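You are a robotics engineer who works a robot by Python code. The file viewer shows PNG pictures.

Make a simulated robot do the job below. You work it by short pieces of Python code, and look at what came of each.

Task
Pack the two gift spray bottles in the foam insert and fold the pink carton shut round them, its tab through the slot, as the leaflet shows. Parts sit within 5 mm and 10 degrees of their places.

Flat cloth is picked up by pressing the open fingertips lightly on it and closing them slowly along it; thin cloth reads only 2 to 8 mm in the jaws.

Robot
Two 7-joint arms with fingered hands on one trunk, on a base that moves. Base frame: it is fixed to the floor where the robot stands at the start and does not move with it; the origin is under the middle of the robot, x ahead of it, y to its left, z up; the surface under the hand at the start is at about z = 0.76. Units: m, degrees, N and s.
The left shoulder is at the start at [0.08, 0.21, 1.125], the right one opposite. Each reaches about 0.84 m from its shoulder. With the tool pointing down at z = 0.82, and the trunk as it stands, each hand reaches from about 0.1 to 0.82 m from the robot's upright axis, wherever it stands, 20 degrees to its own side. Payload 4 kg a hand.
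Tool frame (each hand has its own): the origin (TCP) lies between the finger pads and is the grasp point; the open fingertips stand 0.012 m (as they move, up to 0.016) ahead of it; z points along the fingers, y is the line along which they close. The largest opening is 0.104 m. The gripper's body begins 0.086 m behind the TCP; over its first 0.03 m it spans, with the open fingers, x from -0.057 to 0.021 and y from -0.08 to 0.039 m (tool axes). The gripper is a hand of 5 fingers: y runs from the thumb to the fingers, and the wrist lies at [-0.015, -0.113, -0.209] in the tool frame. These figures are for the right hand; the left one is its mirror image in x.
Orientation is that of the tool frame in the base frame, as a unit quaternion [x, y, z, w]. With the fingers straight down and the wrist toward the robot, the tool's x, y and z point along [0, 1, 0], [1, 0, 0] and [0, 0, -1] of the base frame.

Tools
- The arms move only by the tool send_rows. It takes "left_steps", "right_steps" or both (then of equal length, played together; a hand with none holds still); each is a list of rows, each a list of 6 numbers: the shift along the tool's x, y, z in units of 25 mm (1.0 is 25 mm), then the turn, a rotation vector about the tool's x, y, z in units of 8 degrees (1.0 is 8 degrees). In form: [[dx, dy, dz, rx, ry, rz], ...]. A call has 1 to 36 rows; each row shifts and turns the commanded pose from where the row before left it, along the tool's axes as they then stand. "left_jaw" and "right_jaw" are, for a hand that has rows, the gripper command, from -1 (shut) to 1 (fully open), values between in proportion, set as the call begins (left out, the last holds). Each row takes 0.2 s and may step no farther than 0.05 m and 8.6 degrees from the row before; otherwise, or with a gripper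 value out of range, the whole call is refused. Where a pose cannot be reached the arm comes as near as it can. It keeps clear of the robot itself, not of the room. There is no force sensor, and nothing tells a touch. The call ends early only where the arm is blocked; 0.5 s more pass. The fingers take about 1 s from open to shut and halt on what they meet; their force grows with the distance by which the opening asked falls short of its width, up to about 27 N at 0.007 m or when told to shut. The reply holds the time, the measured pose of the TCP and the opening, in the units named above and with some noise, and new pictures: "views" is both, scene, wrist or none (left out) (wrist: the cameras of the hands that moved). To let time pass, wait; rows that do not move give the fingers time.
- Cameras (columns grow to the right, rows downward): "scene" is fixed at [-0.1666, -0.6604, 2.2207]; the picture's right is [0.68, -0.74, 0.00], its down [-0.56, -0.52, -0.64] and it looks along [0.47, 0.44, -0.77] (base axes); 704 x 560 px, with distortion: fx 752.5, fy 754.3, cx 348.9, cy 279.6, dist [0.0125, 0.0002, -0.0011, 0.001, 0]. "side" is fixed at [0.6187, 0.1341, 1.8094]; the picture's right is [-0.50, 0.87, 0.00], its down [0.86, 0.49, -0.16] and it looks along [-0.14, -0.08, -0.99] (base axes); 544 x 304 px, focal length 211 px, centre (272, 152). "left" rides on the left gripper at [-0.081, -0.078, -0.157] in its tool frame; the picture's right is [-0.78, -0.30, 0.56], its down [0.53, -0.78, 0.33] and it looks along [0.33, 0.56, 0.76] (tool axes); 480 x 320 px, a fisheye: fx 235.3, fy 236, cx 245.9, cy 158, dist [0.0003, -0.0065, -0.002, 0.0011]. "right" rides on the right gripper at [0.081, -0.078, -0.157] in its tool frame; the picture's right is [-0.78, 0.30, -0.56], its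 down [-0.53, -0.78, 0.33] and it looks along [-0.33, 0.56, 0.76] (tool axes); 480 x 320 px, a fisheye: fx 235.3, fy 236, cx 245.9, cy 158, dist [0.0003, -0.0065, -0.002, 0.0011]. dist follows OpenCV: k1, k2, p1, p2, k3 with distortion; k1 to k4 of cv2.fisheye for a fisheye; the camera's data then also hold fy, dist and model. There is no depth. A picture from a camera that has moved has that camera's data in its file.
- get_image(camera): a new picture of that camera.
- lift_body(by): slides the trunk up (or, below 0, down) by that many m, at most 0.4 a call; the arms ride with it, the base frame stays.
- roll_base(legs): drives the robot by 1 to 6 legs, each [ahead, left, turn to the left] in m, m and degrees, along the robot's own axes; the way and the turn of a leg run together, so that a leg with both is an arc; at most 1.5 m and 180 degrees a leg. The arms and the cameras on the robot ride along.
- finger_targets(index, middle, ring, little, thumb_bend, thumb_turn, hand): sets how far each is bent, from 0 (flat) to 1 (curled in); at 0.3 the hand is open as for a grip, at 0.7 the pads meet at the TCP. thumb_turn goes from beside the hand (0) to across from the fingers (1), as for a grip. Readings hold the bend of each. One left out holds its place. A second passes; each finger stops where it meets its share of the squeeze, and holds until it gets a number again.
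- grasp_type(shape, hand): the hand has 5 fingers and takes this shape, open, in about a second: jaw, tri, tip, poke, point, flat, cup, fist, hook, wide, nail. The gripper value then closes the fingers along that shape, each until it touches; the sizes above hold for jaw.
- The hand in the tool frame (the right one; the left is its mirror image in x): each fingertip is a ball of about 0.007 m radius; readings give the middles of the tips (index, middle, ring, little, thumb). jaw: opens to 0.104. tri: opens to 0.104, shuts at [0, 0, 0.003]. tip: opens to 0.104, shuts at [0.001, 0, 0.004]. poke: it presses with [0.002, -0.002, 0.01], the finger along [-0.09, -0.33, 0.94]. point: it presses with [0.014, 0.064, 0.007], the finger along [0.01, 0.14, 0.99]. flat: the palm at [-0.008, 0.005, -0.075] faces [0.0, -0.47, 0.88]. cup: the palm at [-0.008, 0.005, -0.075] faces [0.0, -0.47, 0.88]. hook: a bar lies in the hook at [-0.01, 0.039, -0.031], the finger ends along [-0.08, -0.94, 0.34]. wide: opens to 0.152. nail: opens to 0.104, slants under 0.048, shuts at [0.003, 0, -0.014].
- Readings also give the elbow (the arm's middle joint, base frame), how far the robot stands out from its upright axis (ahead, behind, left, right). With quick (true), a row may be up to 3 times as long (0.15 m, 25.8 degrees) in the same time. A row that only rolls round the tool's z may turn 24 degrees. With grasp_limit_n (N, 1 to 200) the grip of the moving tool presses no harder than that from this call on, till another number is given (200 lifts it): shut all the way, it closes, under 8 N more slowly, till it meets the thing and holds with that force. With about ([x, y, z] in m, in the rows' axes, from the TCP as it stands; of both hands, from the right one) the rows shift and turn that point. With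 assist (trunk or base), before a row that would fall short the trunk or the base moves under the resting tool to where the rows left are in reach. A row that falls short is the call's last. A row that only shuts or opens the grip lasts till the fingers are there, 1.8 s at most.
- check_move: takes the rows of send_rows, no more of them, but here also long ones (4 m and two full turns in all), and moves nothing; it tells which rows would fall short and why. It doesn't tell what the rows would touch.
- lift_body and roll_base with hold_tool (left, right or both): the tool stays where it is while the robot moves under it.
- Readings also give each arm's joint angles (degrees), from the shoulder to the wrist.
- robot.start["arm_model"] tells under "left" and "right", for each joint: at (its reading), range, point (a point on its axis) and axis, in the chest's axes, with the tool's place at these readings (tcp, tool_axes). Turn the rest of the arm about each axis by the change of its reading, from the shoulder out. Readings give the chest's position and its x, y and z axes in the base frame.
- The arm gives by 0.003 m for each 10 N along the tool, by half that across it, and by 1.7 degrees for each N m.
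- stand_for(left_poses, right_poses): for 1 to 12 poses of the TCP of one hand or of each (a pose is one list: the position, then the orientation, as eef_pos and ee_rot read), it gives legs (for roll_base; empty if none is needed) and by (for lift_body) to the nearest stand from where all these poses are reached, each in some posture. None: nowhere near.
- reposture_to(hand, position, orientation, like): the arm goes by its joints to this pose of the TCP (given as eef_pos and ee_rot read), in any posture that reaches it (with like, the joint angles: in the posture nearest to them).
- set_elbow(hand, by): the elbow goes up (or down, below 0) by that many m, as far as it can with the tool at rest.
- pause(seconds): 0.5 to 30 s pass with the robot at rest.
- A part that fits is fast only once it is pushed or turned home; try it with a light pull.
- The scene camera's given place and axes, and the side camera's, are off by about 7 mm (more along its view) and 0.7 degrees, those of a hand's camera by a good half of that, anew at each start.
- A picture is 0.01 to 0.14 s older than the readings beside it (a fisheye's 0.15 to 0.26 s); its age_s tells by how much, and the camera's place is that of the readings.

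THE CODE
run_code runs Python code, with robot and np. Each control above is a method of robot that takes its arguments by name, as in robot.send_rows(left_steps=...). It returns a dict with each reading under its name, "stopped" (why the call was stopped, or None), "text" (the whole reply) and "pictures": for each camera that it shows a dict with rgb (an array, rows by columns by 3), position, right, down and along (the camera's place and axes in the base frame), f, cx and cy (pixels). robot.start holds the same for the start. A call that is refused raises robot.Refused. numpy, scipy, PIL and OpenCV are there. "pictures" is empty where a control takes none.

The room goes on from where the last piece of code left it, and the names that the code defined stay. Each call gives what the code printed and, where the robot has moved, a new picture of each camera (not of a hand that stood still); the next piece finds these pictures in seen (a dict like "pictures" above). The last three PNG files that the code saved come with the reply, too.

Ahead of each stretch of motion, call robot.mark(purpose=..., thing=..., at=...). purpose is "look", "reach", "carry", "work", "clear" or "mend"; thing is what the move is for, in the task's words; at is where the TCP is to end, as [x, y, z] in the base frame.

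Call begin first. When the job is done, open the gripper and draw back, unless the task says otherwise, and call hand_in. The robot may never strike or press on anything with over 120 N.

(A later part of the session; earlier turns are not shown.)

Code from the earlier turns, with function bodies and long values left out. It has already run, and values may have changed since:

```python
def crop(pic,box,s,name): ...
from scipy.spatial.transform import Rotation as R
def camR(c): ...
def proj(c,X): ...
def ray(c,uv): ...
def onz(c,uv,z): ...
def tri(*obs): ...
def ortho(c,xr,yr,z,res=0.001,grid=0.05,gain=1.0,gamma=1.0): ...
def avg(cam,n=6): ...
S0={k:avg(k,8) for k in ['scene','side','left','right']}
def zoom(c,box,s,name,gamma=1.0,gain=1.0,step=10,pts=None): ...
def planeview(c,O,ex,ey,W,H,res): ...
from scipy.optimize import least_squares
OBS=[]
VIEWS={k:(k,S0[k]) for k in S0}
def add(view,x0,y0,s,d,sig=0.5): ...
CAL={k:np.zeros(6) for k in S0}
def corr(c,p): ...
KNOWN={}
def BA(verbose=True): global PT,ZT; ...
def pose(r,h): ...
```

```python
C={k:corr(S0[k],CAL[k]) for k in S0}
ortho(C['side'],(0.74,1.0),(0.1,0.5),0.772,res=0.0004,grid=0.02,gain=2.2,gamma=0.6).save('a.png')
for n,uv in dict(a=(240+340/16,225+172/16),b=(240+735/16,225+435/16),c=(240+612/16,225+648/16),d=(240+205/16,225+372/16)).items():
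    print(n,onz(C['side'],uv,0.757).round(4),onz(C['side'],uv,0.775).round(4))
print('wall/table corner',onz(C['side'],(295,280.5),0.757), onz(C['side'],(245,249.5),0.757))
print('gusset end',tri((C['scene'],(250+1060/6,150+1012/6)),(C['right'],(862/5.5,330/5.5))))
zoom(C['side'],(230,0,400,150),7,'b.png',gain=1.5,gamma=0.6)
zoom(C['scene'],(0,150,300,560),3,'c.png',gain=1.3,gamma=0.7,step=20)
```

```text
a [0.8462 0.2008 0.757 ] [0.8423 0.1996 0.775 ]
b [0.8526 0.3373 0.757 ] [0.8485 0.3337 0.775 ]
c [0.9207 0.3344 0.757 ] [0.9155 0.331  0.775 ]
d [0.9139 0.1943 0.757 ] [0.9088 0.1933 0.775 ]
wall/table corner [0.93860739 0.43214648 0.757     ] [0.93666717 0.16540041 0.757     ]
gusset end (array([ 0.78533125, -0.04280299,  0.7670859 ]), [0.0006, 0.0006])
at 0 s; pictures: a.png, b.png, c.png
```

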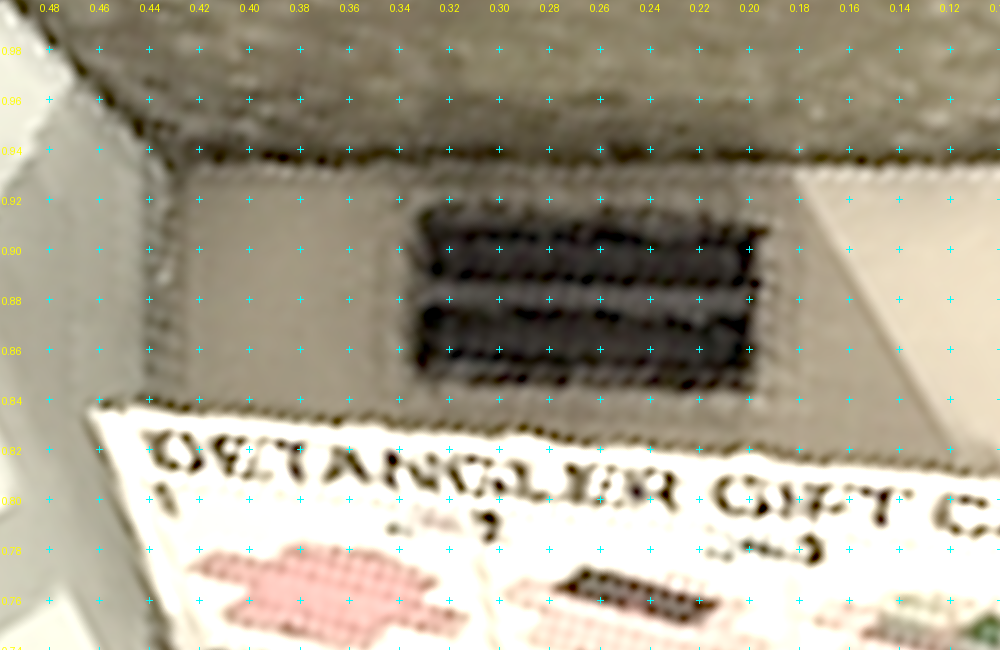

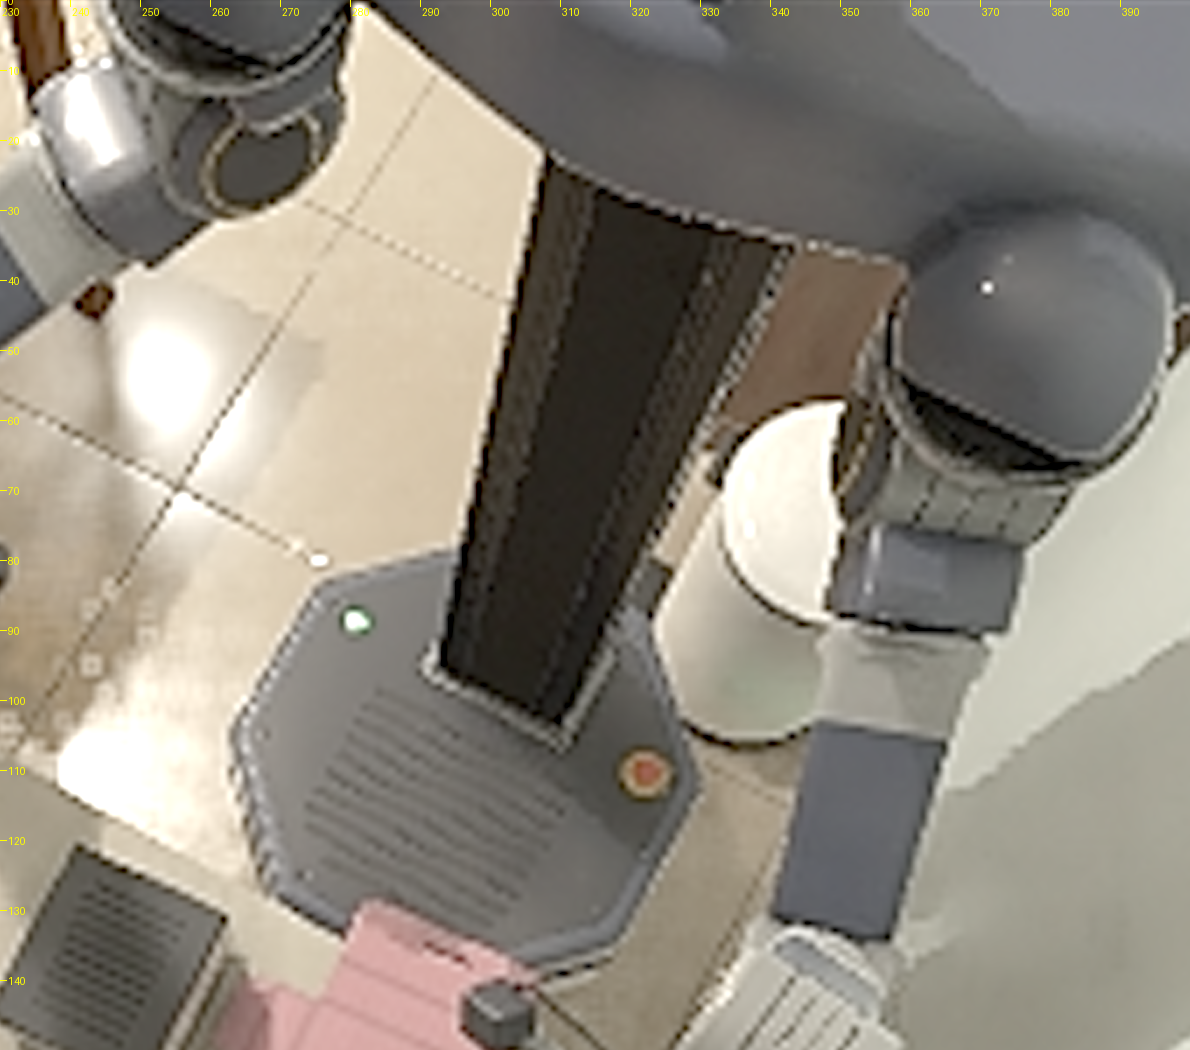

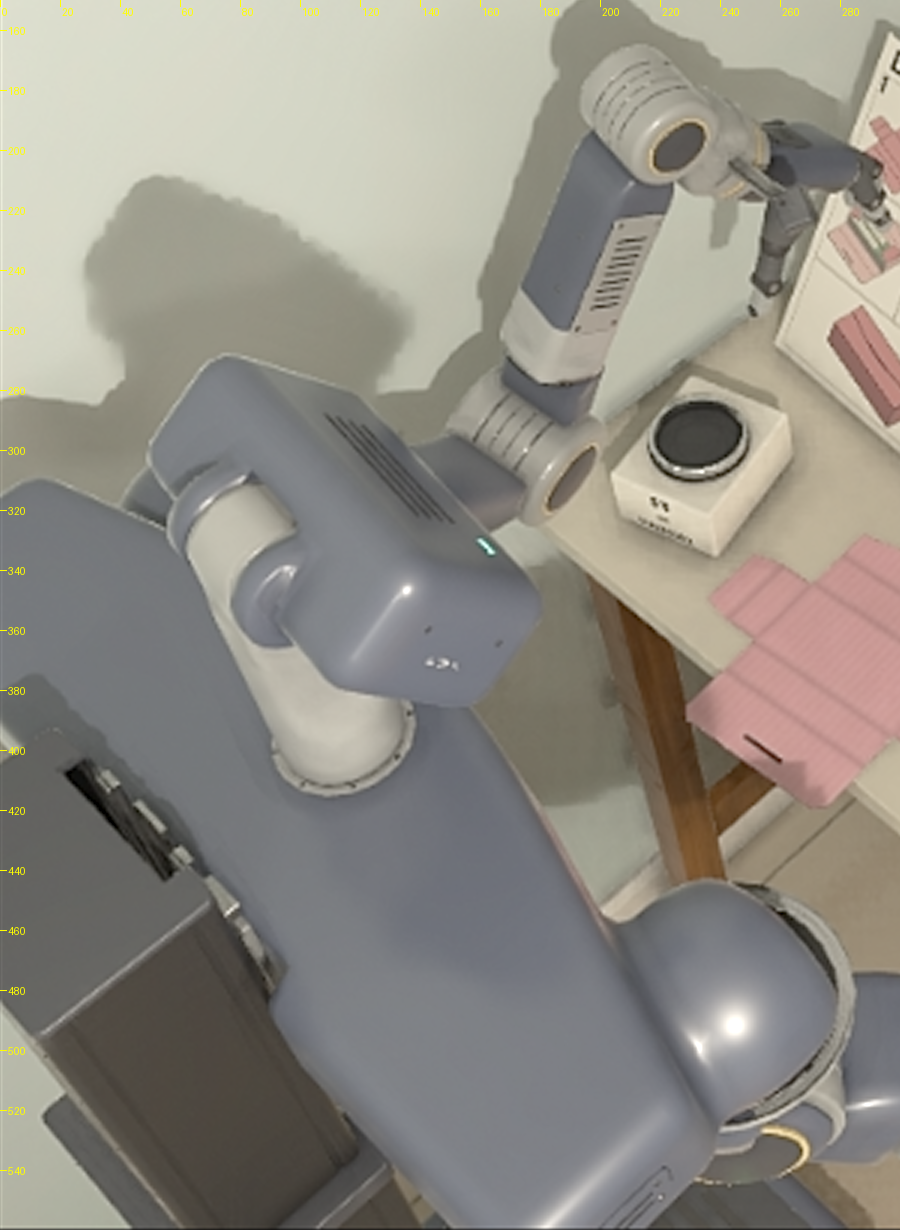

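```python
def vline(c,uv):
    d=ray(c,uv); return np.asarray(c['position'])[:2],d[:2]/np.linalg.norm(d[:2])
def isect(a,b):
    t=np.linalg.solve(np.array([a[1],-b[1]]).T,b[0]-a[0]); return a[0]+t[0]*a[1]
ortho(C['side'],(0.8,1.1),(0.3,0.6),0.757,res=0.0005,grid=0.02,gain=1.5,gamma=0.6).save('a.png')
for us in [(297.2,287),(300.5,303)]:
  for uc in [(325.3,170),(319.5,5)]:
    print('corner',isect(vline(C['side'],us),vline(C['scene'],uc)))
for z in [0.15,0.2,0.25]:
    print(z,[onz(C['side'],(230+a/7,b/7),z).round(3)[:2] for a,b in [(440,668),(563,735),(270,895),(620,950),(230,735),(705,775)]])
print('col',isect(vline(C['side'],(230+545/7,155/7)),vline(C['side'],(230+790/7,245/7))))
print('table front',[onz(C['scene'],uv,0.757).round(4) for uv in [(220+520/8,315+765/8),(220+960/8,315+1105/8),(220+20/8,315+365/8)]])
print('leg',[onz(C['scene'],uv,0.72).round(3) for uv in [(590/3,150+575/3),(640/3,150+605/3)]])
AM=robot.start['arm_model']
def fk(h,q):
    m=AM[h]; dq=np.radians(np.asarray(q)-np.array(m['at'])); Rm=np.eye(3); t=np.zeros(3); pts=[];axs=[];Ts=[]
    for i in range(7):
        p=np.array(m['point'][i]); a=np.array(m['axis'][i]); a=a/np.linalg.norm(a)
        pts.append(Rm@p+t); axs.append(Rm@a)
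        Ri=R.from_rotvec(a*dq[i]).as_matrix(); t=t+Rm@(p-Ri@p); Rm=Rm@Ri; Ts.append((Rm,t))
    TA=np.array(m['tool_axes']).T
    return Rm@np.array(m['tcp'])+t, Rm@TA, np.array(pts), np.array(axs)
for h in ['left','right']:
    p,M,pts,axs=fk(h,np.zeros(7)+[0,0,0,2,0,0,0]); print(h,p.round(3),M.round(3),pts.round(3),axs.round(2),sep='\n')
# overlay joints
cp=np.array(robot.start['chest position']); 
al=[]
for h in ['left','right']:
    p,M,pts,axs=fk(h,AM[h]['at']); al+=list(pts+cp)+[p+cp]
    print(np.linalg.norm(pts[5]-pts[3]),np.linalg.norm(pts[1]-pts[3]))
zoom(C['scene'],(140,150,480,560),3,'b.png',gain=1.3,gamma=0.7,step=20,pts=proj(C['scene'],np.array(al)))
zoom(C['side'],(170,0,400,230),5,'c.png',gain=1.3,gamma=0.7,step=20,pts=proj(C['side'],np.array(al)))
```

```text
corner [0.84226851 0.345282  ]
corner [0.81095177 0.3157986 ]
corner [0.81023505 0.31344635]
corner [0.78410178 0.2890695 ]
0.15 [array([-0.108, -0.086]), array([-0.106,  0.08 ]), array([ 0.232, -0.123]), array([0.091, 0.258]), array([ 0.087, -0.26 ]), array([-0.144,  0.247])]
0.2 [array([-0.086, -0.079]), array([-0.084,  0.082]), array([ 0.244, -0.116]), array([0.107, 0.254]), array([ 0.103, -0.248]), array([-0.121,  0.244])]
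0.25 [array([-0.064, -0.072]), array([-0.062,  0.083]), array([ 0.255, -0.108]), array([0.123, 0.25 ]), array([ 0.119, -0.237]), array([-0.098,  0.24 ])]
col [0.61671086 0.13292894]
table front [array([0.3761, 0.0329, 0.757 ]), array([ 0.3827, -0.1284,  0.757 ]), array([0.3712, 0.2372, 0.757 ])]
leg [array([0.379, 0.349, 0.72 ]), array([0.387, 0.296, 0.72 ])]
left
[ 0.063  0.195 -0.835]
[[ 0.     0.821 -0.571]
 [ 1.    -0.    -0.   ]
 [-0.    -0.571 -0.821]]
[[ 0.076  0.21   0.07 ]
 [ 0.077  0.21   0.   ]
 [ 0.077  0.21  -0.09 ]
 [ 0.058  0.21  -0.3  ]
 [ 0.081  0.21  -0.395]
 [ 0.089  0.21  -0.599]
 [ 0.092  0.21  -0.669]]
[[-0.    0.    1.  ]
 [ 0.   -1.    0.  ]
 [-0.    0.    1.  ]
 [ 0.   -1.    0.  ]
 [-0.04  0.    1.  ]
 [-0.   -1.    0.  ]
 [-0.04  0.    1.  ]]
right
[ 0.063 -0.195 -0.835]
[[ 0.     0.821 -0.571]
 [ 1.    -0.    -0.   ]
 [-0.    -0.571 -0.821]]
[[ 0.076 -0.21   0.07 ]
 [ 0.077 -0.21   0.   ]
 [ 0.077 -0.21  -0.09 ]
 [ 0.057 -0.21  -0.3  ]
 [ 0.081 -0.21  -0.395]
 [ 0.089 -0.21  -0.599]
 [ 0.092 -0.21  -0.669]]
[[ 0.   -0.   -1.  ]
 [ 0.   -1.    0.  ]
 [ 0.   -0.   -1.  ]
 [ 0.   -1.    0.  ]
 [ 0.04 -0.   -1.  ]
 [ 0.   -1.    0.  ]
 [ 0.04 -0.   -1.  ]]
0.30070221149835263 0.3006597578659306
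0.30070527098805566 0.30071283644034885
at 0 s; pictures: a.png, b.png, c.png
```

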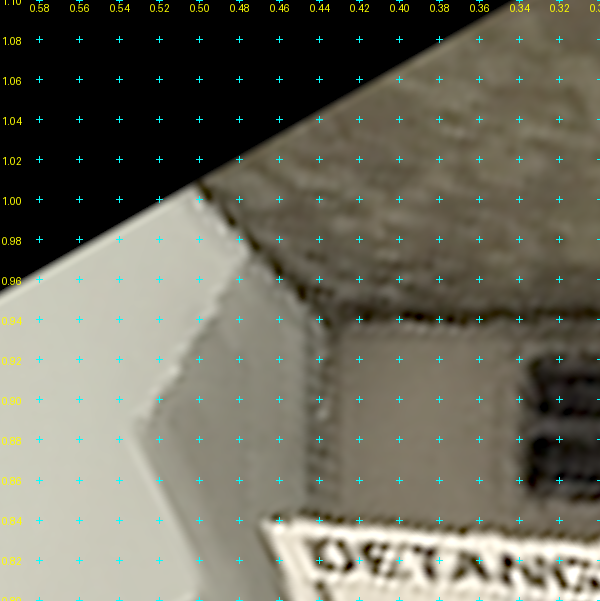

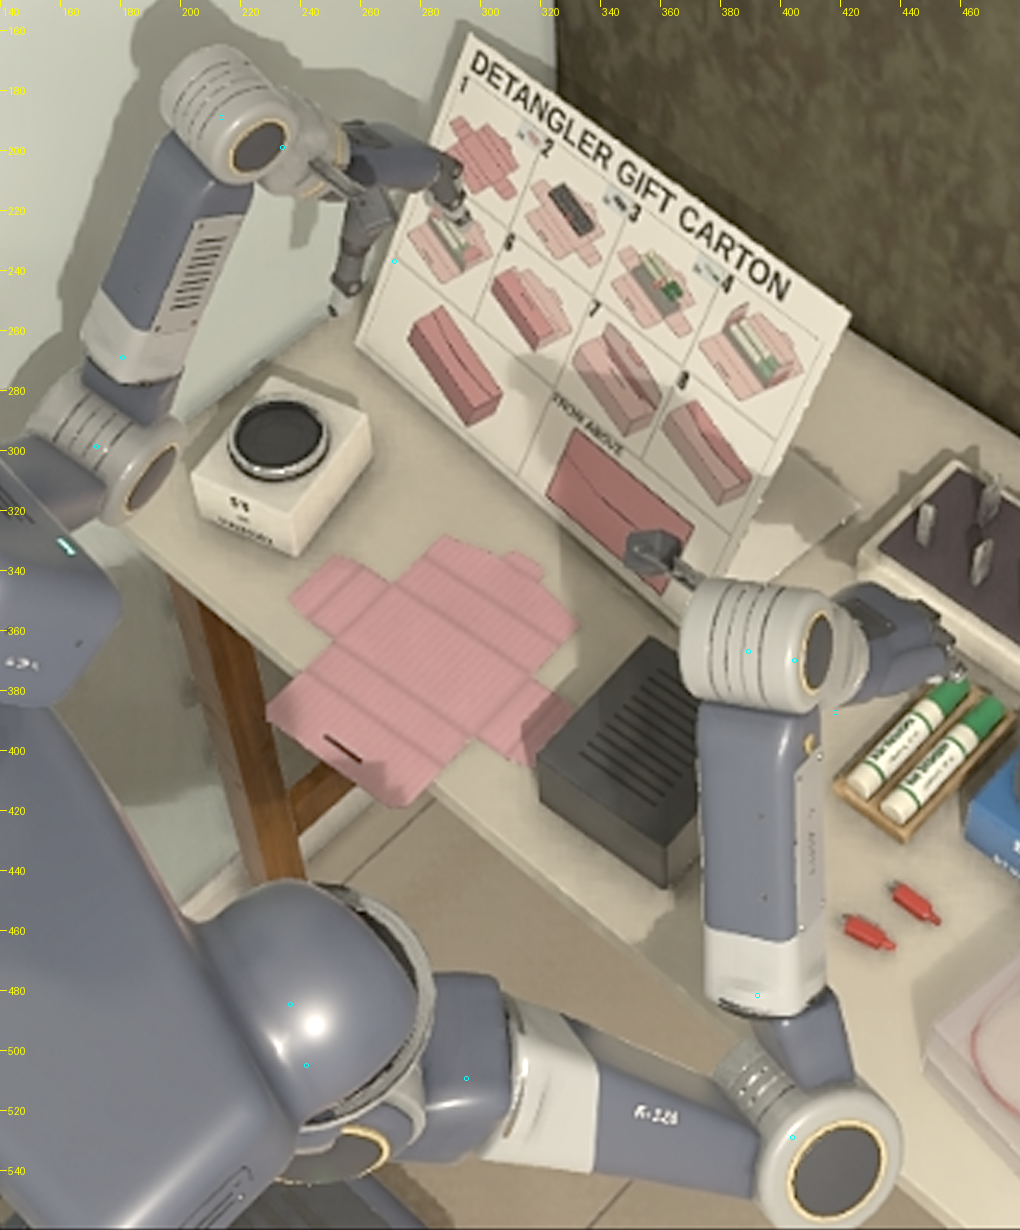

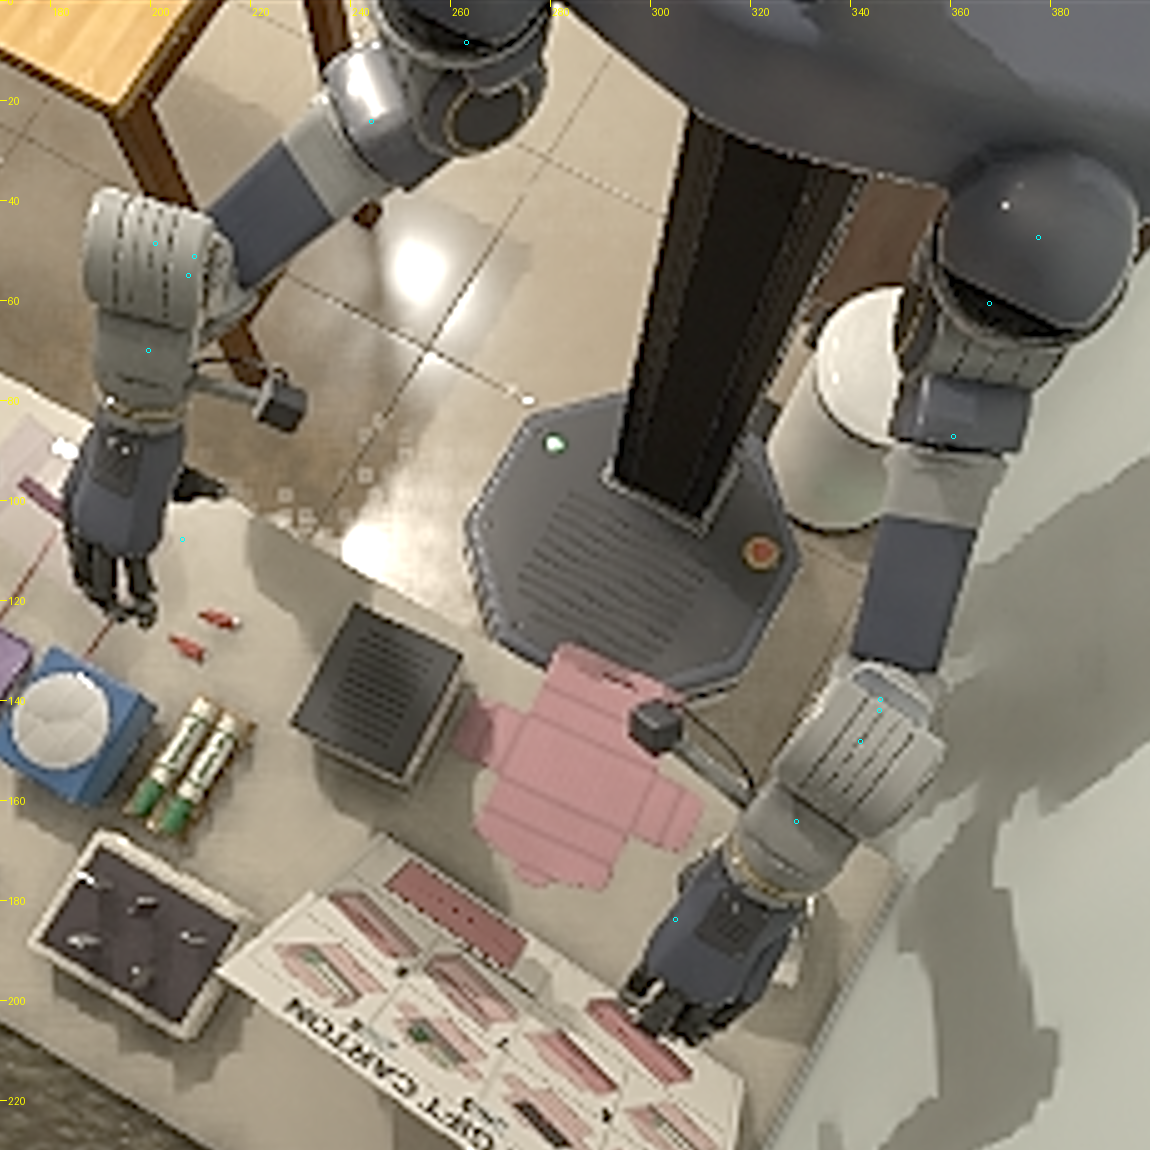

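```python
p,q=pose(robot.start,'right')
X,e=tri((C['scene'],(357.5,333.5)),(C['side'],(226.6,80))); print('cam body',q.inv().apply(X-p).round(3),e)
LIM=np.array(AM['left']['range'])
def Rz(d): return R.from_euler('z',d,degrees=True).as_matrix()
def fkw(h,q,base):  # base: x,y,heading,chest z
    p,M,pts,axs=fk(h,q); B=Rz(base[2]); o=np.array([base[0],base[1],base[3]])
    return B@p+o,B@M,pts@B.T+o,axs@B.T
def seg(a,b,r,n): 
    a=np.array(a,float);b=np.array(b,float); r=np.linspace(*(r if np.iterable(r) else (r,r)),n)
    return np.c_[np.linspace(a,b,n),r]
Wt=np.array([-0.015,-0.113,-0.209]); At=np.array([0,0.605,0.796])
def handS(h,tips):
    # spheres in the tool frame (right hand, mirrored for the left); tips given for the right hand
    S=[seg(Wt,Wt+0.085*At,0.031,5)]
    for dx in(-0.022,0,0.02): S.append(seg(Wt+0.10*At+[dx*0.7,0,0],Wt+0.17*At+[dx,0,0],0.021,4))
    for t,x in zip(tips[:4],(0.012,-0.008,-0.028,-0.047)):
        k=Wt+0.178*At; k=np.array([x,k[1]+0.005,k[2]-0.004]); S.append(seg(k,t,(0.012,0.008),6))
    S.append(seg([0.005,-0.045,-0.10],tips[4],(0.021,0.009),7))
    S.append([[0.084,-0.083,-0.165,0.021]]); S.append(seg([0.084,-0.083,-0.165],Wt+0.045*At,0.012,6)); S.append(seg([0.07,-0.095,-0.18],[0.02,-0.11,-0.20],0.008,4))
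    S=np.vstack(S)
    if h=='left': S[:,0]*=-1
    return S
def armS(h,q,base,HS):
    p,M,pts,axs=fkw(h,q,base)
    S=[seg(pts[1],pts[3],0.048,8),seg(pts[3]-0.025*axs[3],pts[3]+0.025*axs[3],0.048,3),seg(pts[3],pts[4],0.04,3),seg(pts[4],pts[5],0.039,14),seg(pts[5]-0.015*axs[5],pts[5]+0.015*axs[5],0.04,3)]
    S.append(np.c_[HS[:,:3]@M.T+p,HS[:,3]])
    return np.vstack(S)
lO=(PT['lBR']+[0,0,0.004]); lx=PT['lTL']-PT['lTR']; lW=np.linalg.norm(lx); lx/=lW; ly=PT['lTR']-lO; ly-=lx*(ly@lx); lH=np.linalg.norm(ly); ly/=lH; lz=np.cross(lx,ly)
if lz[0]<0: lz=-lz
def dbox(P,O,Ax,lo,hi):
    L=(P-O)@Ax.T; d=np.maximum(np.array(lo)-L,L-np.array(hi)); return np.linalg.norm(np.maximum(d,0),axis=1)+np.minimum(d.max(1),0)
LAx=np.array([lx,ly,lz]); WALLX=0.945; WALLY=0.443
def clr(S):
    P=S[:,:3]; r=S[:,3]
    return dict(leaf=(dbox(P,lO,LAx,(0,0,0),(lW,lH,0.006))-r).min(),wx=(WALLX-P[:,0]-r).min(),wy=(WALLY-P[:,1]-r).min())
TIPW=np.array([[0.006,0.083,-0.014],[-0.011,0.083,-0.013],[-0.028,0.083,-0.016],[-0.043,0.075,-0.035],[0,-0.083,-0.014]])
HSW=handS('right',TIPW)
def toolR(yaw,pitch=0,roll=0):
    # yaw: heading of tool y about Z; pitch: about tool x; roll: about tool y
    M0=np.array([[0,1,0],[1,0,0],[0,0,-1.]]).T
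    return Rz(yaw)@M0@R.from_euler('x',pitch,degrees=True).as_matrix()@R.from_euler('y',roll,degrees=True).as_matrix()
def ik(h,p,M,base,q0,w=1e-3,HS=None,want=0.03):
    def res(q):
        pp,MM,_,_=fkw(h,q,base); r=[(pp-p)*100,R.from_matrix(MM@M.T).as_rotvec()*20,(q-q0)*w]
        if HS is not None: r.append([max(0,want-v)*10 for v in clr(armS(h,q,base,HS)).values()])
        return np.concatenate(r)
    s=least_squares(res,np.clip(q0,LIM[:,0]+1,LIM[:,1]-1),bounds=(LIM[:,0],LIM[:,1]),max_nfev=80)
    pp,MM,_,_=fkw(h,s.x,base); return s.x,np.linalg.norm(pp-p),np.degrees(R.from_matrix(MM@M.T).magnitude())
from scipy.optimize import minimize
rng=np.random.default_rng(0)
def search(h,yaw0,n=12,bx=(0.1,0.36),by=(-0.1,0.03),bh=(-30,30)):
    HS=handS(h,TIPW); out=[]
    for _ in range(n):
        x0=np.r_[rng.uniform(LIM[:,0],LIM[:,1])*[.5,1,1,.5,1,.6,1],0.33,0,0,1.35,0,0,0]; x0[1]=60
        lo=np.r_[LIM[:,0]+[3,3,3,15,3,3,3],bx[0],by[0],bh[0],1.0,-8,-12,-0.012]; hi=np.r_[LIM[:,1]-3,bx[1],by[1],bh[1],1.45,8,12,0.008]
        def res(x):
            q=x[:7];b=x[7:11]; M=toolR(yaw0+x[11],0,x[12]); p=np.array([0.879+x[13],0.265,0.766])+M@[0,0,0.012]
            pp,MM,_,_=fkw(h,q,b); c=clr(armS(h,q,b,HS))
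            return np.r_[(pp-p)*100,R.from_matrix(MM@M.T).as_rotvec()*20,[max(0,0.035-v)*20 for v in c.values()],x[11]*0.01,x[12]*0.005,x[9]*0.003,x[7]*0.1]
        s=least_squares(res,np.clip(x0,lo+1e-3,hi-1e-3),bounds=(lo,hi),max_nfev=100,x_scale=np.r_[[30]*7,.1,.1,20,.1,5,5,.01])
        out.append((s.cost,s.x,clr(armS(h,s.x[:7],s.x[7:11],HS))))
    out.sort(key=lambda o:o[0])
    for o in out[:6]: print(round(o[0],4),o[1][:7].round(0),o[1][7:].round(3),{k:round(v,3) for k,v in o[2].items()})
    return out
print('right'); oR=search('right',92.5)
print('left'); oL=search('left',-87.5)
```

```text
cam body [ 0.085 -0.083 -0.173] [0.0008, 0.0008]
right
0.0088 [  11.   81. -143.   61.    5.    6.   82.] [ 3.6000e-01  2.8000e-02  2.9120e+01  1.2270e+00  4.7390e+00 -1.1952e+01
 -1.2000e-02] {'leaf': np.float64(0.034), 'wx': np.float64(0.033), 'wy': np.float64(0.084)}
0.0089 [  13.   77. -137.   59.  -29.    7.  109.] [ 3.6000e-01  2.3000e-02  2.9583e+01  1.2350e+00  4.7240e+00 -1.1974e+01
 -1.2000e-02] {'leaf': np.float64(0.034), 'wx': np.float64(0.033), 'wy': np.float64(0.084)}
0.0089 [  18.   74. -129.   61.  -65.   11.  137.] [ 3.6000e-01  2.6000e-02  2.9771e+01  1.2280e+00  4.8380e+00 -1.1992e+01
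 -1.2000e-02] {'leaf': np.float64(0.034), 'wx': np.float64(0.033), 'wy': np.float64(0.084)}
0.009 [  11.   78. -144.   58. -161.   -6. -113.] [ 3.6000e-01  3.0000e-02  2.9995e+01  1.2470e+00  4.6550e+00 -1.2000e+01
 -1.2000e-02] {'leaf': np.float64(0.034), 'wx': np.float64(0.033), 'wy': np.float64(0.084)}
0.009 [  15.   74. -135.   58.  142.   -7.  -66.] [ 3.6000e-01  3.0000e-02  2.9998e+01  1.2490e+00  4.6300e+00 -1.1961e+01
 -1.2000e-02] {'leaf': np.float64(0.034), 'wx': np.float64(0.033), 'wy': np.float64(0.084)}
0.0228 [  12.   85. -144.   67.  -98.    1. -169.] [ 3.600e-01  3.000e-02  3.000e+01  1.205e+00 -9.350e-01 -1.200e+01
 -1.000e-02] {'leaf': np.float64(0.027), 'wx': np.float64(0.031), 'wy': np.float64(0.086)}
left
0.0801 [ 32.  80. 142.  65.  91.  74.   3.] [ 3.6000e-01  2.4000e-02 -2.5532e+01  1.2400e+00 -7.9900e+00  8.3640e+00
 -1.2000e-02] {'leaf': np.float64(0.024), 'wx': np.float64(0.027), 'wy': np.float64(0.023)}
0.0995 [  37.   68.  144.   49.  -88.  -69. -165.] [ 3.6000e-01  2.8000e-02 -2.6623e+01  1.3110e+00 -1.7160e+00  3.6910e+00
 -1.0000e-02] {'leaf': np.float64(0.024), 'wx': np.float64(0.021), 'wy': np.float64(0.023)}
0.0998 [ 40.  67. 133.  52. 101.  77.  11.] [ 3.6000e-01  7.0000e-03 -2.9982e+01  1.2910e+00 -3.2770e+00  5.0220e+00
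 -7.0000e-03] {'leaf': np.float64(0.026), 'wx': np.float64(0.02), 'wy': np.float64(0.023)}
0.1003 [  35.   71.  144.   52.  -90.  -70. -165.] [ 3.6000e-01  1.7000e-02 -2.4326e+01  1.2920e+00 -1.1880e+00  3.1640e+00
 -1.2000e-02] {'leaf': np.float64(0.023), 'wx': np.float64(0.022), 'wy': np.float64(0.023)}
0.4031 [  51.   59. -144.   27.   -7.   56.   45.] [ 3.600e-01  2.800e-02 -1.667e+01  1.347e+00 -5.516e+00  2.200e+00
 -4.000e-03] {'leaf': np.float64(0.005), 'wx': np.float64(0.008), 'wy': np.float64(0.018)}
0.8364 [ 37.  86. 144.  78. -87. -74. 169.] [ 3.600e-01  3.000e-02 -3.000e+01  1.207e+00 -8.000e+00  1.200e+01
 -1.200e-02] {'leaf': np.float64(0.009), 'wx': np.float64(0.041), 'wy': np.float64(0.025)}
at 0 s; pictures: none, as the robot has not moved
```

```python
def sweep(S,dzs):
    cs=[clr(S+[0,0,dz,0]) for dz in dzs]
    return {k:min(c[k] for c in cs) for k in cs[0]}
DZ=np.linspace(0,0.29,16)
def search2(q0,n=1):
    h='right';HS=HSW
    lo=np.r_[LIM[:,0]+[5,5,5,20,8,3,8],0.2,-0.05,0,1.15,-8,-12,-0.012]; hi=np.r_[LIM[:,1]-[5,5,5,5,8,5,8],0.33,0.055,32,1.18,8,12,0.008]
    if q0[5]<0: hi[5]=-18
    else: lo[5]=18
    def res(x):
        q=x[:7];b=x[7:11]; M=toolR(92.5+x[11],0,x[12]); p=np.array([0.879+x[13],0.265,0.766])+M@[0,0,0.012]
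        pp,MM,_,_=fkw(h,q,b); c=sweep(armS(h,q,b,HS),DZ)
        return np.r_[(pp-p)*100,R.from_matrix(MM@M.T).as_rotvec()*20,[max(0,0.035-v)*20 for v in c.values()],x[11]*0.02,x[12]*0.005,x[9]*0.003,x[7]*0.1]
    x0=np.r_[q0,0.33,0.04,28,1.17,2,-10,-0.01]
    s=least_squares(res,np.clip(x0,lo+1e-3,hi-1e-3),bounds=(lo,hi),max_nfev=100,x_scale=np.r_[[30]*7,.1,.1,20,.1,5,5,.01])
    x=s.x; S=armS(h,x[:7],x[7:11],HS); print(round(s.cost,4),x[:7].round(0),x[7:].round(3),{k:round(v,3) for k,v in sweep(S,DZ).items()},{k:round(v,3) for k,v in clr(S).items()}, fkw(h,x[:7],x[7:11])[2][[1,3,5]].round(3).tolist())
    return x
sols=[search2(np.array(q,float)) for q in [[15,74,-135,58,142,-20,-66],[15,74,-110,58,90,-20,-20],[18,74,-129,61,-65,20,137],[11,81,-143,61,5,20,82],[11,81,-143,61,5,-20,82]]]
```

```text
0.3461 [  17.   79. -125.   47.  148.  -30.  -79.] [ 3.0600e-01  4.4000e-02  2.7424e+01  1.1750e+00  7.9660e+00 -9.9590e+00
  8.0000e-03] {'leaf': np.float64(0.004), 'wx': np.float64(0.01), 'wy': np.float64(0.084)} {'leaf': np.float64(0.021), 'wx': np.float64(0.01), 'wy': np.float64(0.084)} [[0.471, -0.107, 1.176], [0.765, -0.067, 1.131], [0.889, 0.15, 0.963]]
0.6027 [  22.   73. -112.   60.   99.  -26.  -37.] [ 3.2500e-01  4.1000e-02  2.6633e+01  1.1800e+00 -4.4000e-02 -9.8630e+00
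 -1.1000e-02] {'leaf': np.float64(-0.019), 'wx': np.float64(0.03), 'wy': np.float64(0.086)} {'leaf': np.float64(0.006), 'wx': np.float64(0.03), 'wy': np.float64(0.086)} [[0.487, -0.112, 1.18], [0.777, -0.106, 1.098], [0.852, 0.151, 0.963]]
0.3641 [  20.   82. -124.   57.  -43.   25.  112.] [ 3.2800e-01  4.1000e-02  2.7685e+01  1.1570e+00  7.9690e+00 -1.1199e+01
  8.0000e-03] {'leaf': np.float64(0.001), 'wx': np.float64(0.011), 'wy': np.float64(0.084)} {'leaf': np.float64(0.031), 'wx': np.float64(0.011), 'wy': np.float64(0.084)} [[0.493, -0.11, 1.157], [0.791, -0.085, 1.126], [0.885, 0.149, 0.962]]
0.3672 [  15.   85. -136.   55.  -14.   27.  100.] [ 3.2800e-01  5.5000e-02  2.6897e+01  1.1700e+00  5.0870e+00 -3.5140e+00
 -7.0000e-03] {'leaf': np.float64(0.0), 'wx': np.float64(0.011), 'wy': np.float64(0.084)} {'leaf': np.float64(0.039), 'wx': np.float64(0.011), 'wy': np.float64(0.084)} [[0.491, -0.098, 1.17], [0.788, -0.05, 1.162], [0.89, 0.152, 0.964]]
0.6246 [  29.   77. -120.   68.   86.  -19.  -15.] [ 3.1700e-01  4.0000e-02  3.1888e+01  1.1780e+00 -4.2930e+00 -1.1309e+01
 -1.2000e-02] {'leaf': np.float64(-0.019), 'wx': np.float64(0.031), 'wy': np.float64(0.087)} {'leaf': np.float64(0.009), 'wx': np.float64(0.031), 'wy': np.float64(0.087)} [[0.493, -0.097, 1.179], [0.789, -0.097, 1.123], [0.837, 0.153, 0.963]]
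at 0 s; pictures: none, as the robot has not moved
```

```python
def clr2(S):
    P=S[:,:3]; r=S[:,3]; d=clr(S); I=np.eye(3); z=np.zeros(3)
    d['blades']=(dbox(P,z,I,(0.73,-0.26,0.7),(0.86,-0.08,0.845))-r).min()
    return d
def gpose(x=(0,-10,-0.010)):
    M=toolR(92.5+x[0],0,x[1]); return np.array([0.879+x[2],0.265,0.766])+M@[0,0,0.012],M
def search3(q0,bh=30):
    h='right';HS=HSW
    lo=np.r_[LIM[:,0]+[5,5,5,20,8,3,8],0.2,-0.05,0,1.15,-4,-10,-0.010]; hi=np.r_[LIM[:,1]-[5,5,5,5,8,5,8],0.33,0.055,bh,1.35,4,12,0.008]
    if q0[5]<0: hi[5]=-15
    else: lo[5]=15
    def res(x):
        q=x[:7];b=x[7:11]; p,M=gpose(x[11:])
        pp,MM,_,_=fkw(h,q,b); c=clr(armS(h,q,b,HS))
        return np.r_[(pp-p)*100,R.from_matrix(MM@M.T).as_rotvec()*20,[max(0,0.035-v)*20 for v in c.values()],x[11]*0.02,x[12]*0.005,x[9]*0.002,x[7]*0.1]
    x0=np.r_[q0,0.33,0.04,28,1.22,0,-8,-0.008]
    s=least_squares(res,np.clip(x0,lo+1e-3,hi-1e-3),bounds=(lo,hi),max_nfev=200,x_scale=np.r_[[30]*7,.1,.1,20,.1,5,5,.01])
    x=s.x; S=armS(h,x[:7],x[7:11],HS); print(round(s.cost,4),x[:7].round(0),x[7:].round(3),{k:round(float(v),3) for k,v in clr(S).items()}, fkw(h,x[:7],x[7:11])[2][[1,3,5]].round(3).tolist())
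    return x
sols=[search3(np.array(q,float)) for q in [[15,74,-135,58,142,-20,-66],[18,74,-129,61,-45,20,117],[15,65,-135,40,170,-20,-90]]]
for x in sols[:2]:
    b=x[7:11]; q=x[:7]; pg,Mg=gpose(x[11:]); print('path')
    for d in [(0,0,0),(0,0,0.035),(-0.003,-0.06,0.04),(-0.006,-0.12,0.05),(-0.009,-0.18,0.06),(-0.012,-0.24,0.08),(-0.014,-0.30,0.11),(-0.02,-0.36,0.15),(-0.03,-0.40,0.19)]:
        q1,e,ea=ik('right',pg+d,Mg,b,q,w=3e-3); 
        c1=clr2(armS('right',q1,b,HSW))
        print(d,q1.round(0),round(e,4),{k:round(float(v),3) for k,v in c1.items()},fkw('right',q1,b)[2][3].round(3)); q=q1
```

```text
0.0184 [  23.   87. -134.   67.  146.  -15.  -65.] [ 3.300e-01  5.500e-02  3.000e+01  1.164e+00  4.000e+00 -9.619e+00
 -1.000e-02] {'leaf': 0.032, 'wx': 0.028, 'wy': 0.084} [[0.501, -0.088, 1.165], [0.801, -0.064, 1.165], [0.864, 0.15, 0.963]]
0.0184 [  23.   87. -134.   67.  -34.   15.  114.] [ 3.300e-01  5.500e-02  3.000e+01  1.165e+00  4.000e+00 -9.633e+00
 -1.000e-02] {'leaf': 0.032, 'wx': 0.028, 'wy': 0.084} [[0.501, -0.088, 1.165], [0.801, -0.064, 1.165], [0.864, 0.15, 0.963]]
0.0184 [  23.   87. -134.   67.  146.  -15.  -65.] [ 3.300e-01  5.500e-02  3.000e+01  1.164e+00  4.000e+00 -9.619e+00
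 -1.000e-02] {'leaf': 0.032, 'wx': 0.028, 'wy': 0.084} [[0.501, -0.088, 1.165], [0.801, -0.064, 1.165], [0.864, 0.15, 0.963]]
path
(0, 0, 0) [  23.   87. -134.   67.  146.  -15.  -66.] 0.0 {'leaf': 0.032, 'wx': 0.028, 'wy': 0.084, 'blades': 0.204} [ 0.801 -0.064  1.165]
(0, 0, 0.035) [  23.   93. -134.   71.  147.  -16.  -63.] 0.0 {'leaf': 0.02, 'wx': 0.028, 'wy': 0.084, 'blades': 0.225} [ 0.8   -0.067  1.196]
(-0.003, -0.06, 0.04) [  34.   95. -134.   80.  146.  -15.  -67.] 0.0 {'leaf': 0.018, 'wx': 0.031, 'wy': 0.144, 'blades': 0.18} [ 0.797 -0.123  1.206]
(-0.006, -0.12, 0.05) [  45.   97. -132.   88.  144.  -17.  -72.] 0.0 {'leaf': 0.014, 'wx': 0.034, 'wy': 0.204, 'blades': 0.134} [ 0.783 -0.181  1.213]
(-0.009, -0.18, 0.06) [  57.   97. -130.   93.  143.  -21.  -79.] 0.0 {'leaf': 0.011, 'wx': 0.037, 'wy': 0.264, 'blades': 0.074} [ 0.757 -0.238  1.217]
(-0.012, -0.24, 0.08) [  69.   99. -127.   96.  144.  -27.  -86.] 0.0 {'leaf': 0.017, 'wx': 0.04, 'wy': 0.324, 'blades': 0.014} [ 0.718 -0.288  1.226]
(-0.014, -0.3, 0.11) [  81.  102. -122.   98.  146.  -37.  -92.] 0.0 {'leaf': 0.069, 'wx': 0.042, 'wy': 0.384, 'blades': 0.024} [ 0.671 -0.325  1.24 ]
(-0.02, -0.36, 0.15) [  92.  106. -117.   97.  149.  -48.  -99.] 0.0 {'leaf': 0.09, 'wx': 0.048, 'wy': 0.444, 'blades': 0.064} [ 0.62  -0.348  1.259]
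(-0.03, -0.4, 0.19) [  99.  111. -113.   96.  152.  -57. -102.] 0.0 {'leaf': 0.08, 'wx': 0.058, 'wy': 0.483, 'blades': 0.104} [ 0.582 -0.355  1.279]
path
(0, 0, 0) [  23.   87. -134.   67.  -34.   15.  114.] 0.0 {'leaf': 0.032, 'wx': 0.028, 'wy': 0.084, 'blades': 0.204} [ 0.801 -0.064  1.165]
(0, 0, 0.035) [  23.   93. -134.   71.  -33.   16.  117.] 0.0 {'leaf': 0.02, 'wx': 0.028, 'wy': 0.084, 'blades': 0.225} [ 0.8   -0.067  1.196]
(-0.003, -0.06, 0.04) [  34.   95. -134.   80.  -34.   15.  113.] 0.0 {'leaf': 0.018, 'wx': 0.031, 'wy': 0.144, 'blades': 0.18} [ 0.797 -0.123  1.206]
(-0.006, -0.12, 0.05) [  45.   97. -132.   88.  -36.   17.  108.] 0.0 {'leaf': 0.014, 'wx': 0.034, 'wy': 0.204, 'blades': 0.134} [ 0.783 -0.181  1.213]
(-0.009, -0.18, 0.06) [  57.   97. -130.   93.  -37.   21.  101.] 0.0 {'leaf': 0.011, 'wx': 0.037, 'wy': 0.264, 'blades': 0.074} [ 0.757 -0.238  1.217]
(-0.012, -0.24, 0.08) [  69.   99. -127.   96.  -36.   27.   94.] 0.0 {'leaf': 0.017, 'wx': 0.04, 'wy': 0.324, 'blades': 0.014} [ 0.718 -0.288  1.226]
(-0.014, -0.3, 0.11) [  81.  102. -123.   97.  -34.   37.   88.] 0.0 {'leaf': 0.069, 'wx': 0.042, 'wy': 0.384, 'blades': 0.024} [ 0.671 -0.325  1.24 ]
(-0.02, -0.36, 0.15) [  92.  107. -117.   97.  -31.   48.   81.] 0.0 {'leaf': 0.09, 'wx': 0.048, 'wy': 0.444, 'blades': 0.064} [ 0.62  -0.348  1.259]
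(-0.03, -0.4, 0.19) [  99.  111. -113.   96.  -28.   57.   78.] 0.0 {'leaf': 0.08, 'wx': 0.058, 'wy': 0.483, 'blades': 0.104} [ 0.582 -0.355  1.279]
at 0 s; pictures: none, as the robot has not moved
```

```python
from scipy.interpolate import PchipInterpolator
from scipy.spatial.transform import Slerp
ST=robot.start
def cur(h,r=None):
    r=r or ST; return np.array(r[h+'_eef_pos'],float),R.from_quat(r[h+'_ee_rot']).as_matrix()
def baseof(r=None):
    r=r or ST; cp=r['chest position']; ax=np.array(r['chest axes'])
    return np.array([cp[0],cp[1],np.degrees(np.arctan2(ax[0,1],ax[0,0])),cp[2]])
def path(p0,M0,wps,v=0.03,w=6.0,smooth=True):
    # wps: (p,M[,v]) ; returns list of poses, one per row
    Ps=[np.array(p0,float)];Ms=[M0];T=[0]
    for wp in wps:
        p=np.array(wp[0],float); M=wp[1] if wp[1] is not None else Ms[-1]; vv=wp[2] if len(wp)>2 else v
        n=max(np.linalg.norm(p-Ps[-1])/vv,np.degrees(R.from_matrix(Ms[-1].T@M).magnitude())/w,1e-3)
        Ps.append(p);Ms.append(M);T.append(T[-1]+max(1,int(np.ceil(n-1e-6))))
    ts=np.arange(1,T[-1]+1); Ps=np.array(Ps)
    pp=PchipInterpolator(T,Ps)(ts) if smooth and len(T)>2 else np.stack([np.interp(ts,T,Ps[:,i]) for i in range(3)],1)
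    MM=Slerp(T,R.from_matrix(np.array(Ms)))(ts).as_matrix()
    return list(zip(pp,MM))
def rows(p0,M0,poses):
    out=[]
    for p,M in poses:
        out.append(list(np.r_[M0.T@(p-p0)/0.025,np.degrees(R.from_matrix(M0.T@M).as_rotvec())/8].round(5))); p0,M0=p,M
    return [[float(x) for x in r] for r in out]
CMD={}
def show(r,hs=('left','right')):
    print('t',r.get('t'),'stopped',r.get('stopped'),'base',baseof(r).round(3))
    for h in hs:
        print(h,r[h+'_eef_pos'],r[h+'_ee_rot'],'gap',r[h+'_finger_gap'],'q',r[h+'_joint angles'],'elbow',r[h+'_elbow'])
def upd(r):
    global ST; ST=r; return r
def sync(*hs):
    for h in hs: CMD[h]=cur(h)
def go(left=None,right=None,v=0.03,w=6.0,check=False,smooth=True,quiet=False,**kw):
    pl={}
    for h,wp in(('left',left),('right',right)):
        if wp: pl[h]=path(*CMD[h],wp,v,w,smooth)
    n=max(len(x) for x in pl.values())
    for h in pl: pl[h]+= [pl[h][-1]]*(n-len(pl[h]))
    a={h+'_steps':rows(*CMD[h],pl[h]) for h in pl}
    if check:
        r=robot.check_move(**a); print(n,'rows',r['text'][:700]); return pl
    for i in range(0,n,36):
        r=upd(robot.send_rows(**{k:x[i:i+36] for k,x in a.items()},**kw))
        if r['stopped']: break
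    for h in pl:
        CMD[h]=pl[h][-1]; p,M=cur(h); e=p-CMD[h][0]; ea=np.degrees(R.from_matrix(M@CMD[h][1].T).as_rotvec())
        print(h,n,'rows; err mm',(e*1000).round(1),'deg',ea.round(1))
    if not quiet: show(r,tuple(pl))
    if r['stopped']: print(r['text'][:600]); sync(*pl); raise RuntimeError('stopped')
    return r
sync('left','right')
B1=np.array([0.33,0.055,30,1.17])
TIPJ=np.array(robot.start['right_fingertips']); HSL=handS('left',TIPJ)
qL=np.array([-22,28,-8,128,8,-108,0.])
p,M,pts,_=fkw('left',qL,B1); print(p.round(3),pts[[1,3,5]].round(3),clr(armS('left',qL,B1,HSL)),M.round(2))
B0=np.array([0,0,0,1.17])
pA=np.array([0.83,-0.15,0.97]); MA=gpose((3,-6,0))[1]
qA,e,ea=ik('right',pA,MA,B1,np.array([92,106,-117,97,149,-48,-99.]),w=3e-3); print(qA.round(0),e)
for s in np.linspace(0,1,8):
    th=np.radians(30*s); a=np.array([0.335,-0.03])*s; d=Rz(15*s)[:2,:2]@a*np.sinc(th/2/np.pi)
    b=np.r_[d,30*s,1.17]; SR=armS('right',qA,b,HSW); SL=armS('left',qL,b,HSL)
    print(b.round(3),{k:round(float(v),3) for k,v in clr2(SR).items()},{k:round(float(v),3) for k,v in clr(SL).items()},(SL[:,2]-SL[:,3]).min().round(3))
pA0,MA0,ptsA,_=fkw('right',qA,B0); print(pA0,ptsA[3])
pL0,ML0,_,_=fkw('left',qL,np.array([0,0,0,1.125])); print(pL0)
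go(left=[(pL0,ML0)],check=True);
```

```text
[0.666 0.249 0.993] [[0.291 0.275 1.17 ]
 [0.414 0.296 0.896]
 [0.518 0.279 1.178]] {'leaf': np.float64(0.020900521330450252), 'wx': np.float64(0.20993863617915764), 'wy': np.float64(0.0744090584549653)} [[ 0.11  0.98  0.18]
 [ 0.99 -0.11 -0.01]
 [ 0.01  0.18 -0.98]]
[ 101.  114. -112.   95.  154.  -63. -100.] 4.340602140097061e-06
[0.   0.   0.   1.17] {'leaf': 0.438, 'wx': 0.54, 'wy': 0.605, 'blades': 0.376} {'leaf': 0.244, 'wx': 0.481, 'wy': 0.185} 0.847
[ 4.800e-02 -2.000e-03  4.286e+00  1.170e+00] {'leaf': 0.374, 'wx': 0.465, 'wy': 0.601, 'blades': 0.305} {'leaf': 0.204, 'wx': 0.435, 'wy': 0.182} 0.847
[ 9.600e-02 -1.000e-03  8.571e+00  1.170e+00] {'leaf': 0.31, 'wx': 0.392, 'wy': 0.592, 'blades': 0.238} {'leaf': 0.167, 'wx': 0.391, 'wy': 0.177} 0.847
[1.4400e-01 3.0000e-03 1.2857e+01 1.1700e+00] {'leaf': 0.246, 'wx': 0.322, 'wy': 0.579, 'blades': 0.184} {'leaf': 0.133, 'wx': 0.349, 'wy': 0.163} 0.847
[1.9100e-01 1.2000e-02 1.7143e+01 1.1700e+00] {'leaf': 0.184, 'wx': 0.256, 'wy': 0.561, 'blades': 0.148} {'leaf': 0.101, 'wx': 0.311, 'wy': 0.143} 0.847
[ 0.238  0.023 21.429  1.17 ] {'leaf': 0.127, 'wx': 0.192, 'wy': 0.539, 'blades': 0.132} {'leaf': 0.073, 'wx': 0.275, 'wy': 0.122} 0.847
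[ 0.283  0.039 25.714  1.17 ] {'leaf': 0.076, 'wx': 0.127, 'wy': 0.512, 'blades': 0.13} {'leaf': 0.047, 'wx': 0.242, 'wy': 0.098} 0.847
[ 0.328  0.057 30.     1.17 ] {'leaf': 0.064, 'wx': 0.066, 'wy': 0.481, 'blades': 0.13} {'leaf': 0.023, 'wx': 0.212, 'wy': 0.072} 0.847
[ 0.33051466 -0.42753343  0.96999656] [ 0.00603415 -0.47296333  1.29759294]
[ 3.87876945e-01 -2.22045310e-04  9.48157393e-01]
10 rows every row is in reach
left fingertips at the last pose, as now bent (base frame): [[0.429, -0.039, 0.956], [0.44, -0.026, 0.955], [0.45, -0.012, 0.96], [0.454, 0.004, 0.978], [0.34, 0.035, 0.935]]
at 0 s; pictures: scene, side
```

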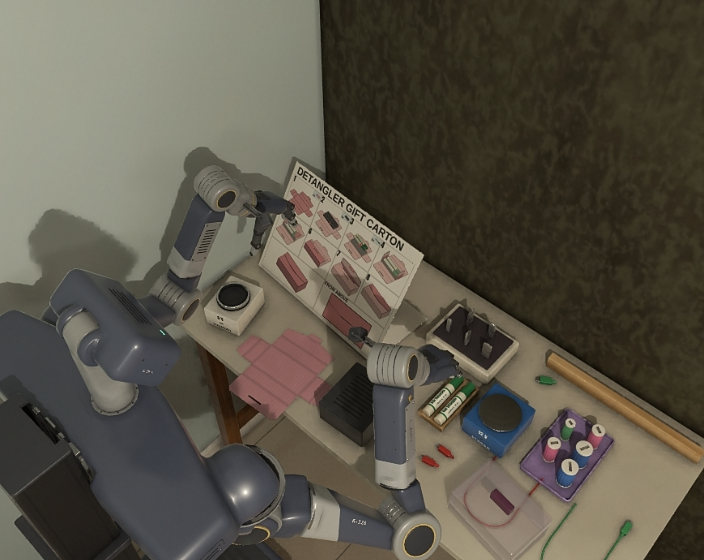

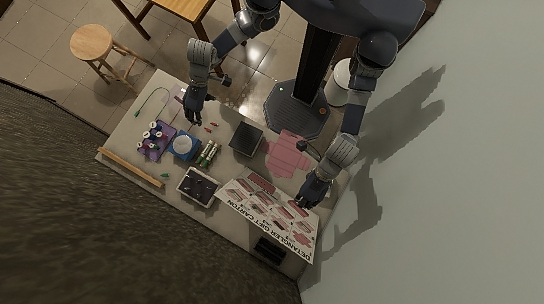

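```python
def clrT(S):
    P=S[:,:3]; r=S[:,3]; d=clr2(S); I=np.eye(3); z=np.zeros(3)
    d['white']=(dbox(P,z,I,(0.41,0.255,0.7),(0.57,0.40,0.83))-r).min()
    d['power']=(dbox(P,z,I,(0.41,-0.158,0.7),(0.557,-0.025,0.827))-r).min()
    d['blue']=(dbox(P,z,I,(0.595,-0.405,0.7),(0.72,-0.29,0.825))-r).min()
    d['table']=(dbox(P,z,I,(0.375,-0.9,0.72),(0.94,0.435,0.757))-r).min()
    return d
def dSS(A,B): return (np.linalg.norm(A[:,None,:3]-B[None,:,:3],axis=2)-A[:,None,3]-B[None,:,3]).min()
def fmt(d): return {k:round(float(v),3) for k,v in d.items()}
qG=sols[0][:7]; SRg=armS('right',qG,B1,HSW)
q0=np.array(AM['left']['at'])
def res(q):
    S=armS('left',q,B1,HSL); c=clrT(S)
    return np.r_[[max(0,0.075-v)*100 for v in c.values()],max(0,0.09-dSS(S,SRg))*100,(q-q0)*0.004,max(0,(S[:,0]+S[:,3]).max()-0.72)*50]
s=least_squares(res,qL,bounds=(LIM[:,0]+5,LIM[:,1]-5)); qL=s.x
p,M,pts,_=fkw('left',qL,B1); print(qL.round(0),p.round(3),pts[[1,3,5]].round(3),fmt(clrT(armS('left',qL,B1,HSL))),dSS(armS('left',qL,B1,HSL),SRg),M.round(2))
pL0,ML0,_,_=fkw('left',qL,np.array([0,0,0,1.125])); print(pL0)
pA=np.array([0.835,-0.12,0.97]); 
qA,e,ea=ik('right',pA,MA,B1,np.array([85,100,-117,97,149,-48,-99.]),w=3e-3); print(qA.round(0),e)
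for s in np.linspace(0.5,1,6):
    th=np.radians(30*s); a=np.array([0.335,-0.03])*s; d=Rz(15*s)[:2,:2]@a*np.sinc(th/2/np.pi)
    b=np.r_[d,30*s,1.17]; SR=armS('right',qA,b,HSW); SL=armS('left',qL,b,HSL)
    print(b.round(3),fmt(clr2(SR)),fmt(clrT(SL)))
```

```text
[ -27.   72.  -20.  120.   34. -110.   11.] [0.659 0.093 1.217] [[0.291 0.275 1.17 ]
 [0.57  0.296 1.059]
 [0.486 0.208 1.334]] {'leaf': 0.143, 'wx': 0.225, 'wy': 0.075, 'blades': 0.391, 'white': 0.173, 'power': 0.325, 'blue': 0.534, 'table': 0.246} 0.08999905637057955 [[ 0.58  0.62  0.53]
 [ 0.79 -0.59 -0.18]
 [ 0.21  0.52 -0.83]]
[ 0.30439515 -0.13175872  1.17243706]
[  98.  114. -111.   97.  154.  -59.  -96.] 4.944898511543815e-06
[1.68e-01 7.00e-03 1.50e+01 1.17e+00] {'leaf': 0.185, 'wx': 0.276, 'wy': 0.571, 'blades': 0.157} {'leaf': 0.232, 'wx': 0.392, 'wy': 0.165, 'blades': 0.369, 'white': 0.194, 'power': 0.24, 'blue': 0.463, 'table': 0.246}
[2.01e-01 1.40e-02 1.80e+01 1.17e+00] {'leaf': 0.142, 'wx': 0.232, 'wy': 0.557, 'blades': 0.14} {'leaf': 0.214, 'wx': 0.356, 'wy': 0.158, 'blades': 0.366, 'white': 0.186, 'power': 0.254, 'blue': 0.47, 'table': 0.246}
[ 0.233  0.022 21.     1.17 ] {'leaf': 0.103, 'wx': 0.189, 'wy': 0.541, 'blades': 0.131} {'leaf': 0.195, 'wx': 0.322, 'wy': 0.149, 'blades': 0.367, 'white': 0.18, 'power': 0.269, 'blue': 0.481, 'table': 0.246}
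[ 0.265  0.032 24.     1.17 ] {'leaf': 0.066, 'wx': 0.145, 'wy': 0.523, 'blades': 0.13} {'leaf': 0.177, 'wx': 0.289, 'wy': 0.125, 'blades': 0.372, 'white': 0.175, 'power': 0.287, 'blue': 0.497, 'table': 0.246}
[ 0.297  0.044 27.     1.17 ] {'leaf': 0.046, 'wx': 0.102, 'wy': 0.503, 'blades': 0.13} {'leaf': 0.161, 'wx': 0.257, 'wy': 0.099, 'blades': 0.381, 'white': 0.173, 'power': 0.306, 'blue': 0.515, 'table': 0.246}
[ 0.328  0.057 30.     1.17 ] {'leaf': 0.058, 'wx': 0.061, 'wy': 0.468, 'blades': 0.13} {'leaf': 0.145, 'wx': 0.227, 'wy': 0.073, 'blades': 0.394, 'white': 0.173, 'power': 0.326, 'blue': 0.535, 'table': 0.246}
at 0 s; pictures: none, as the robot has not moved
```

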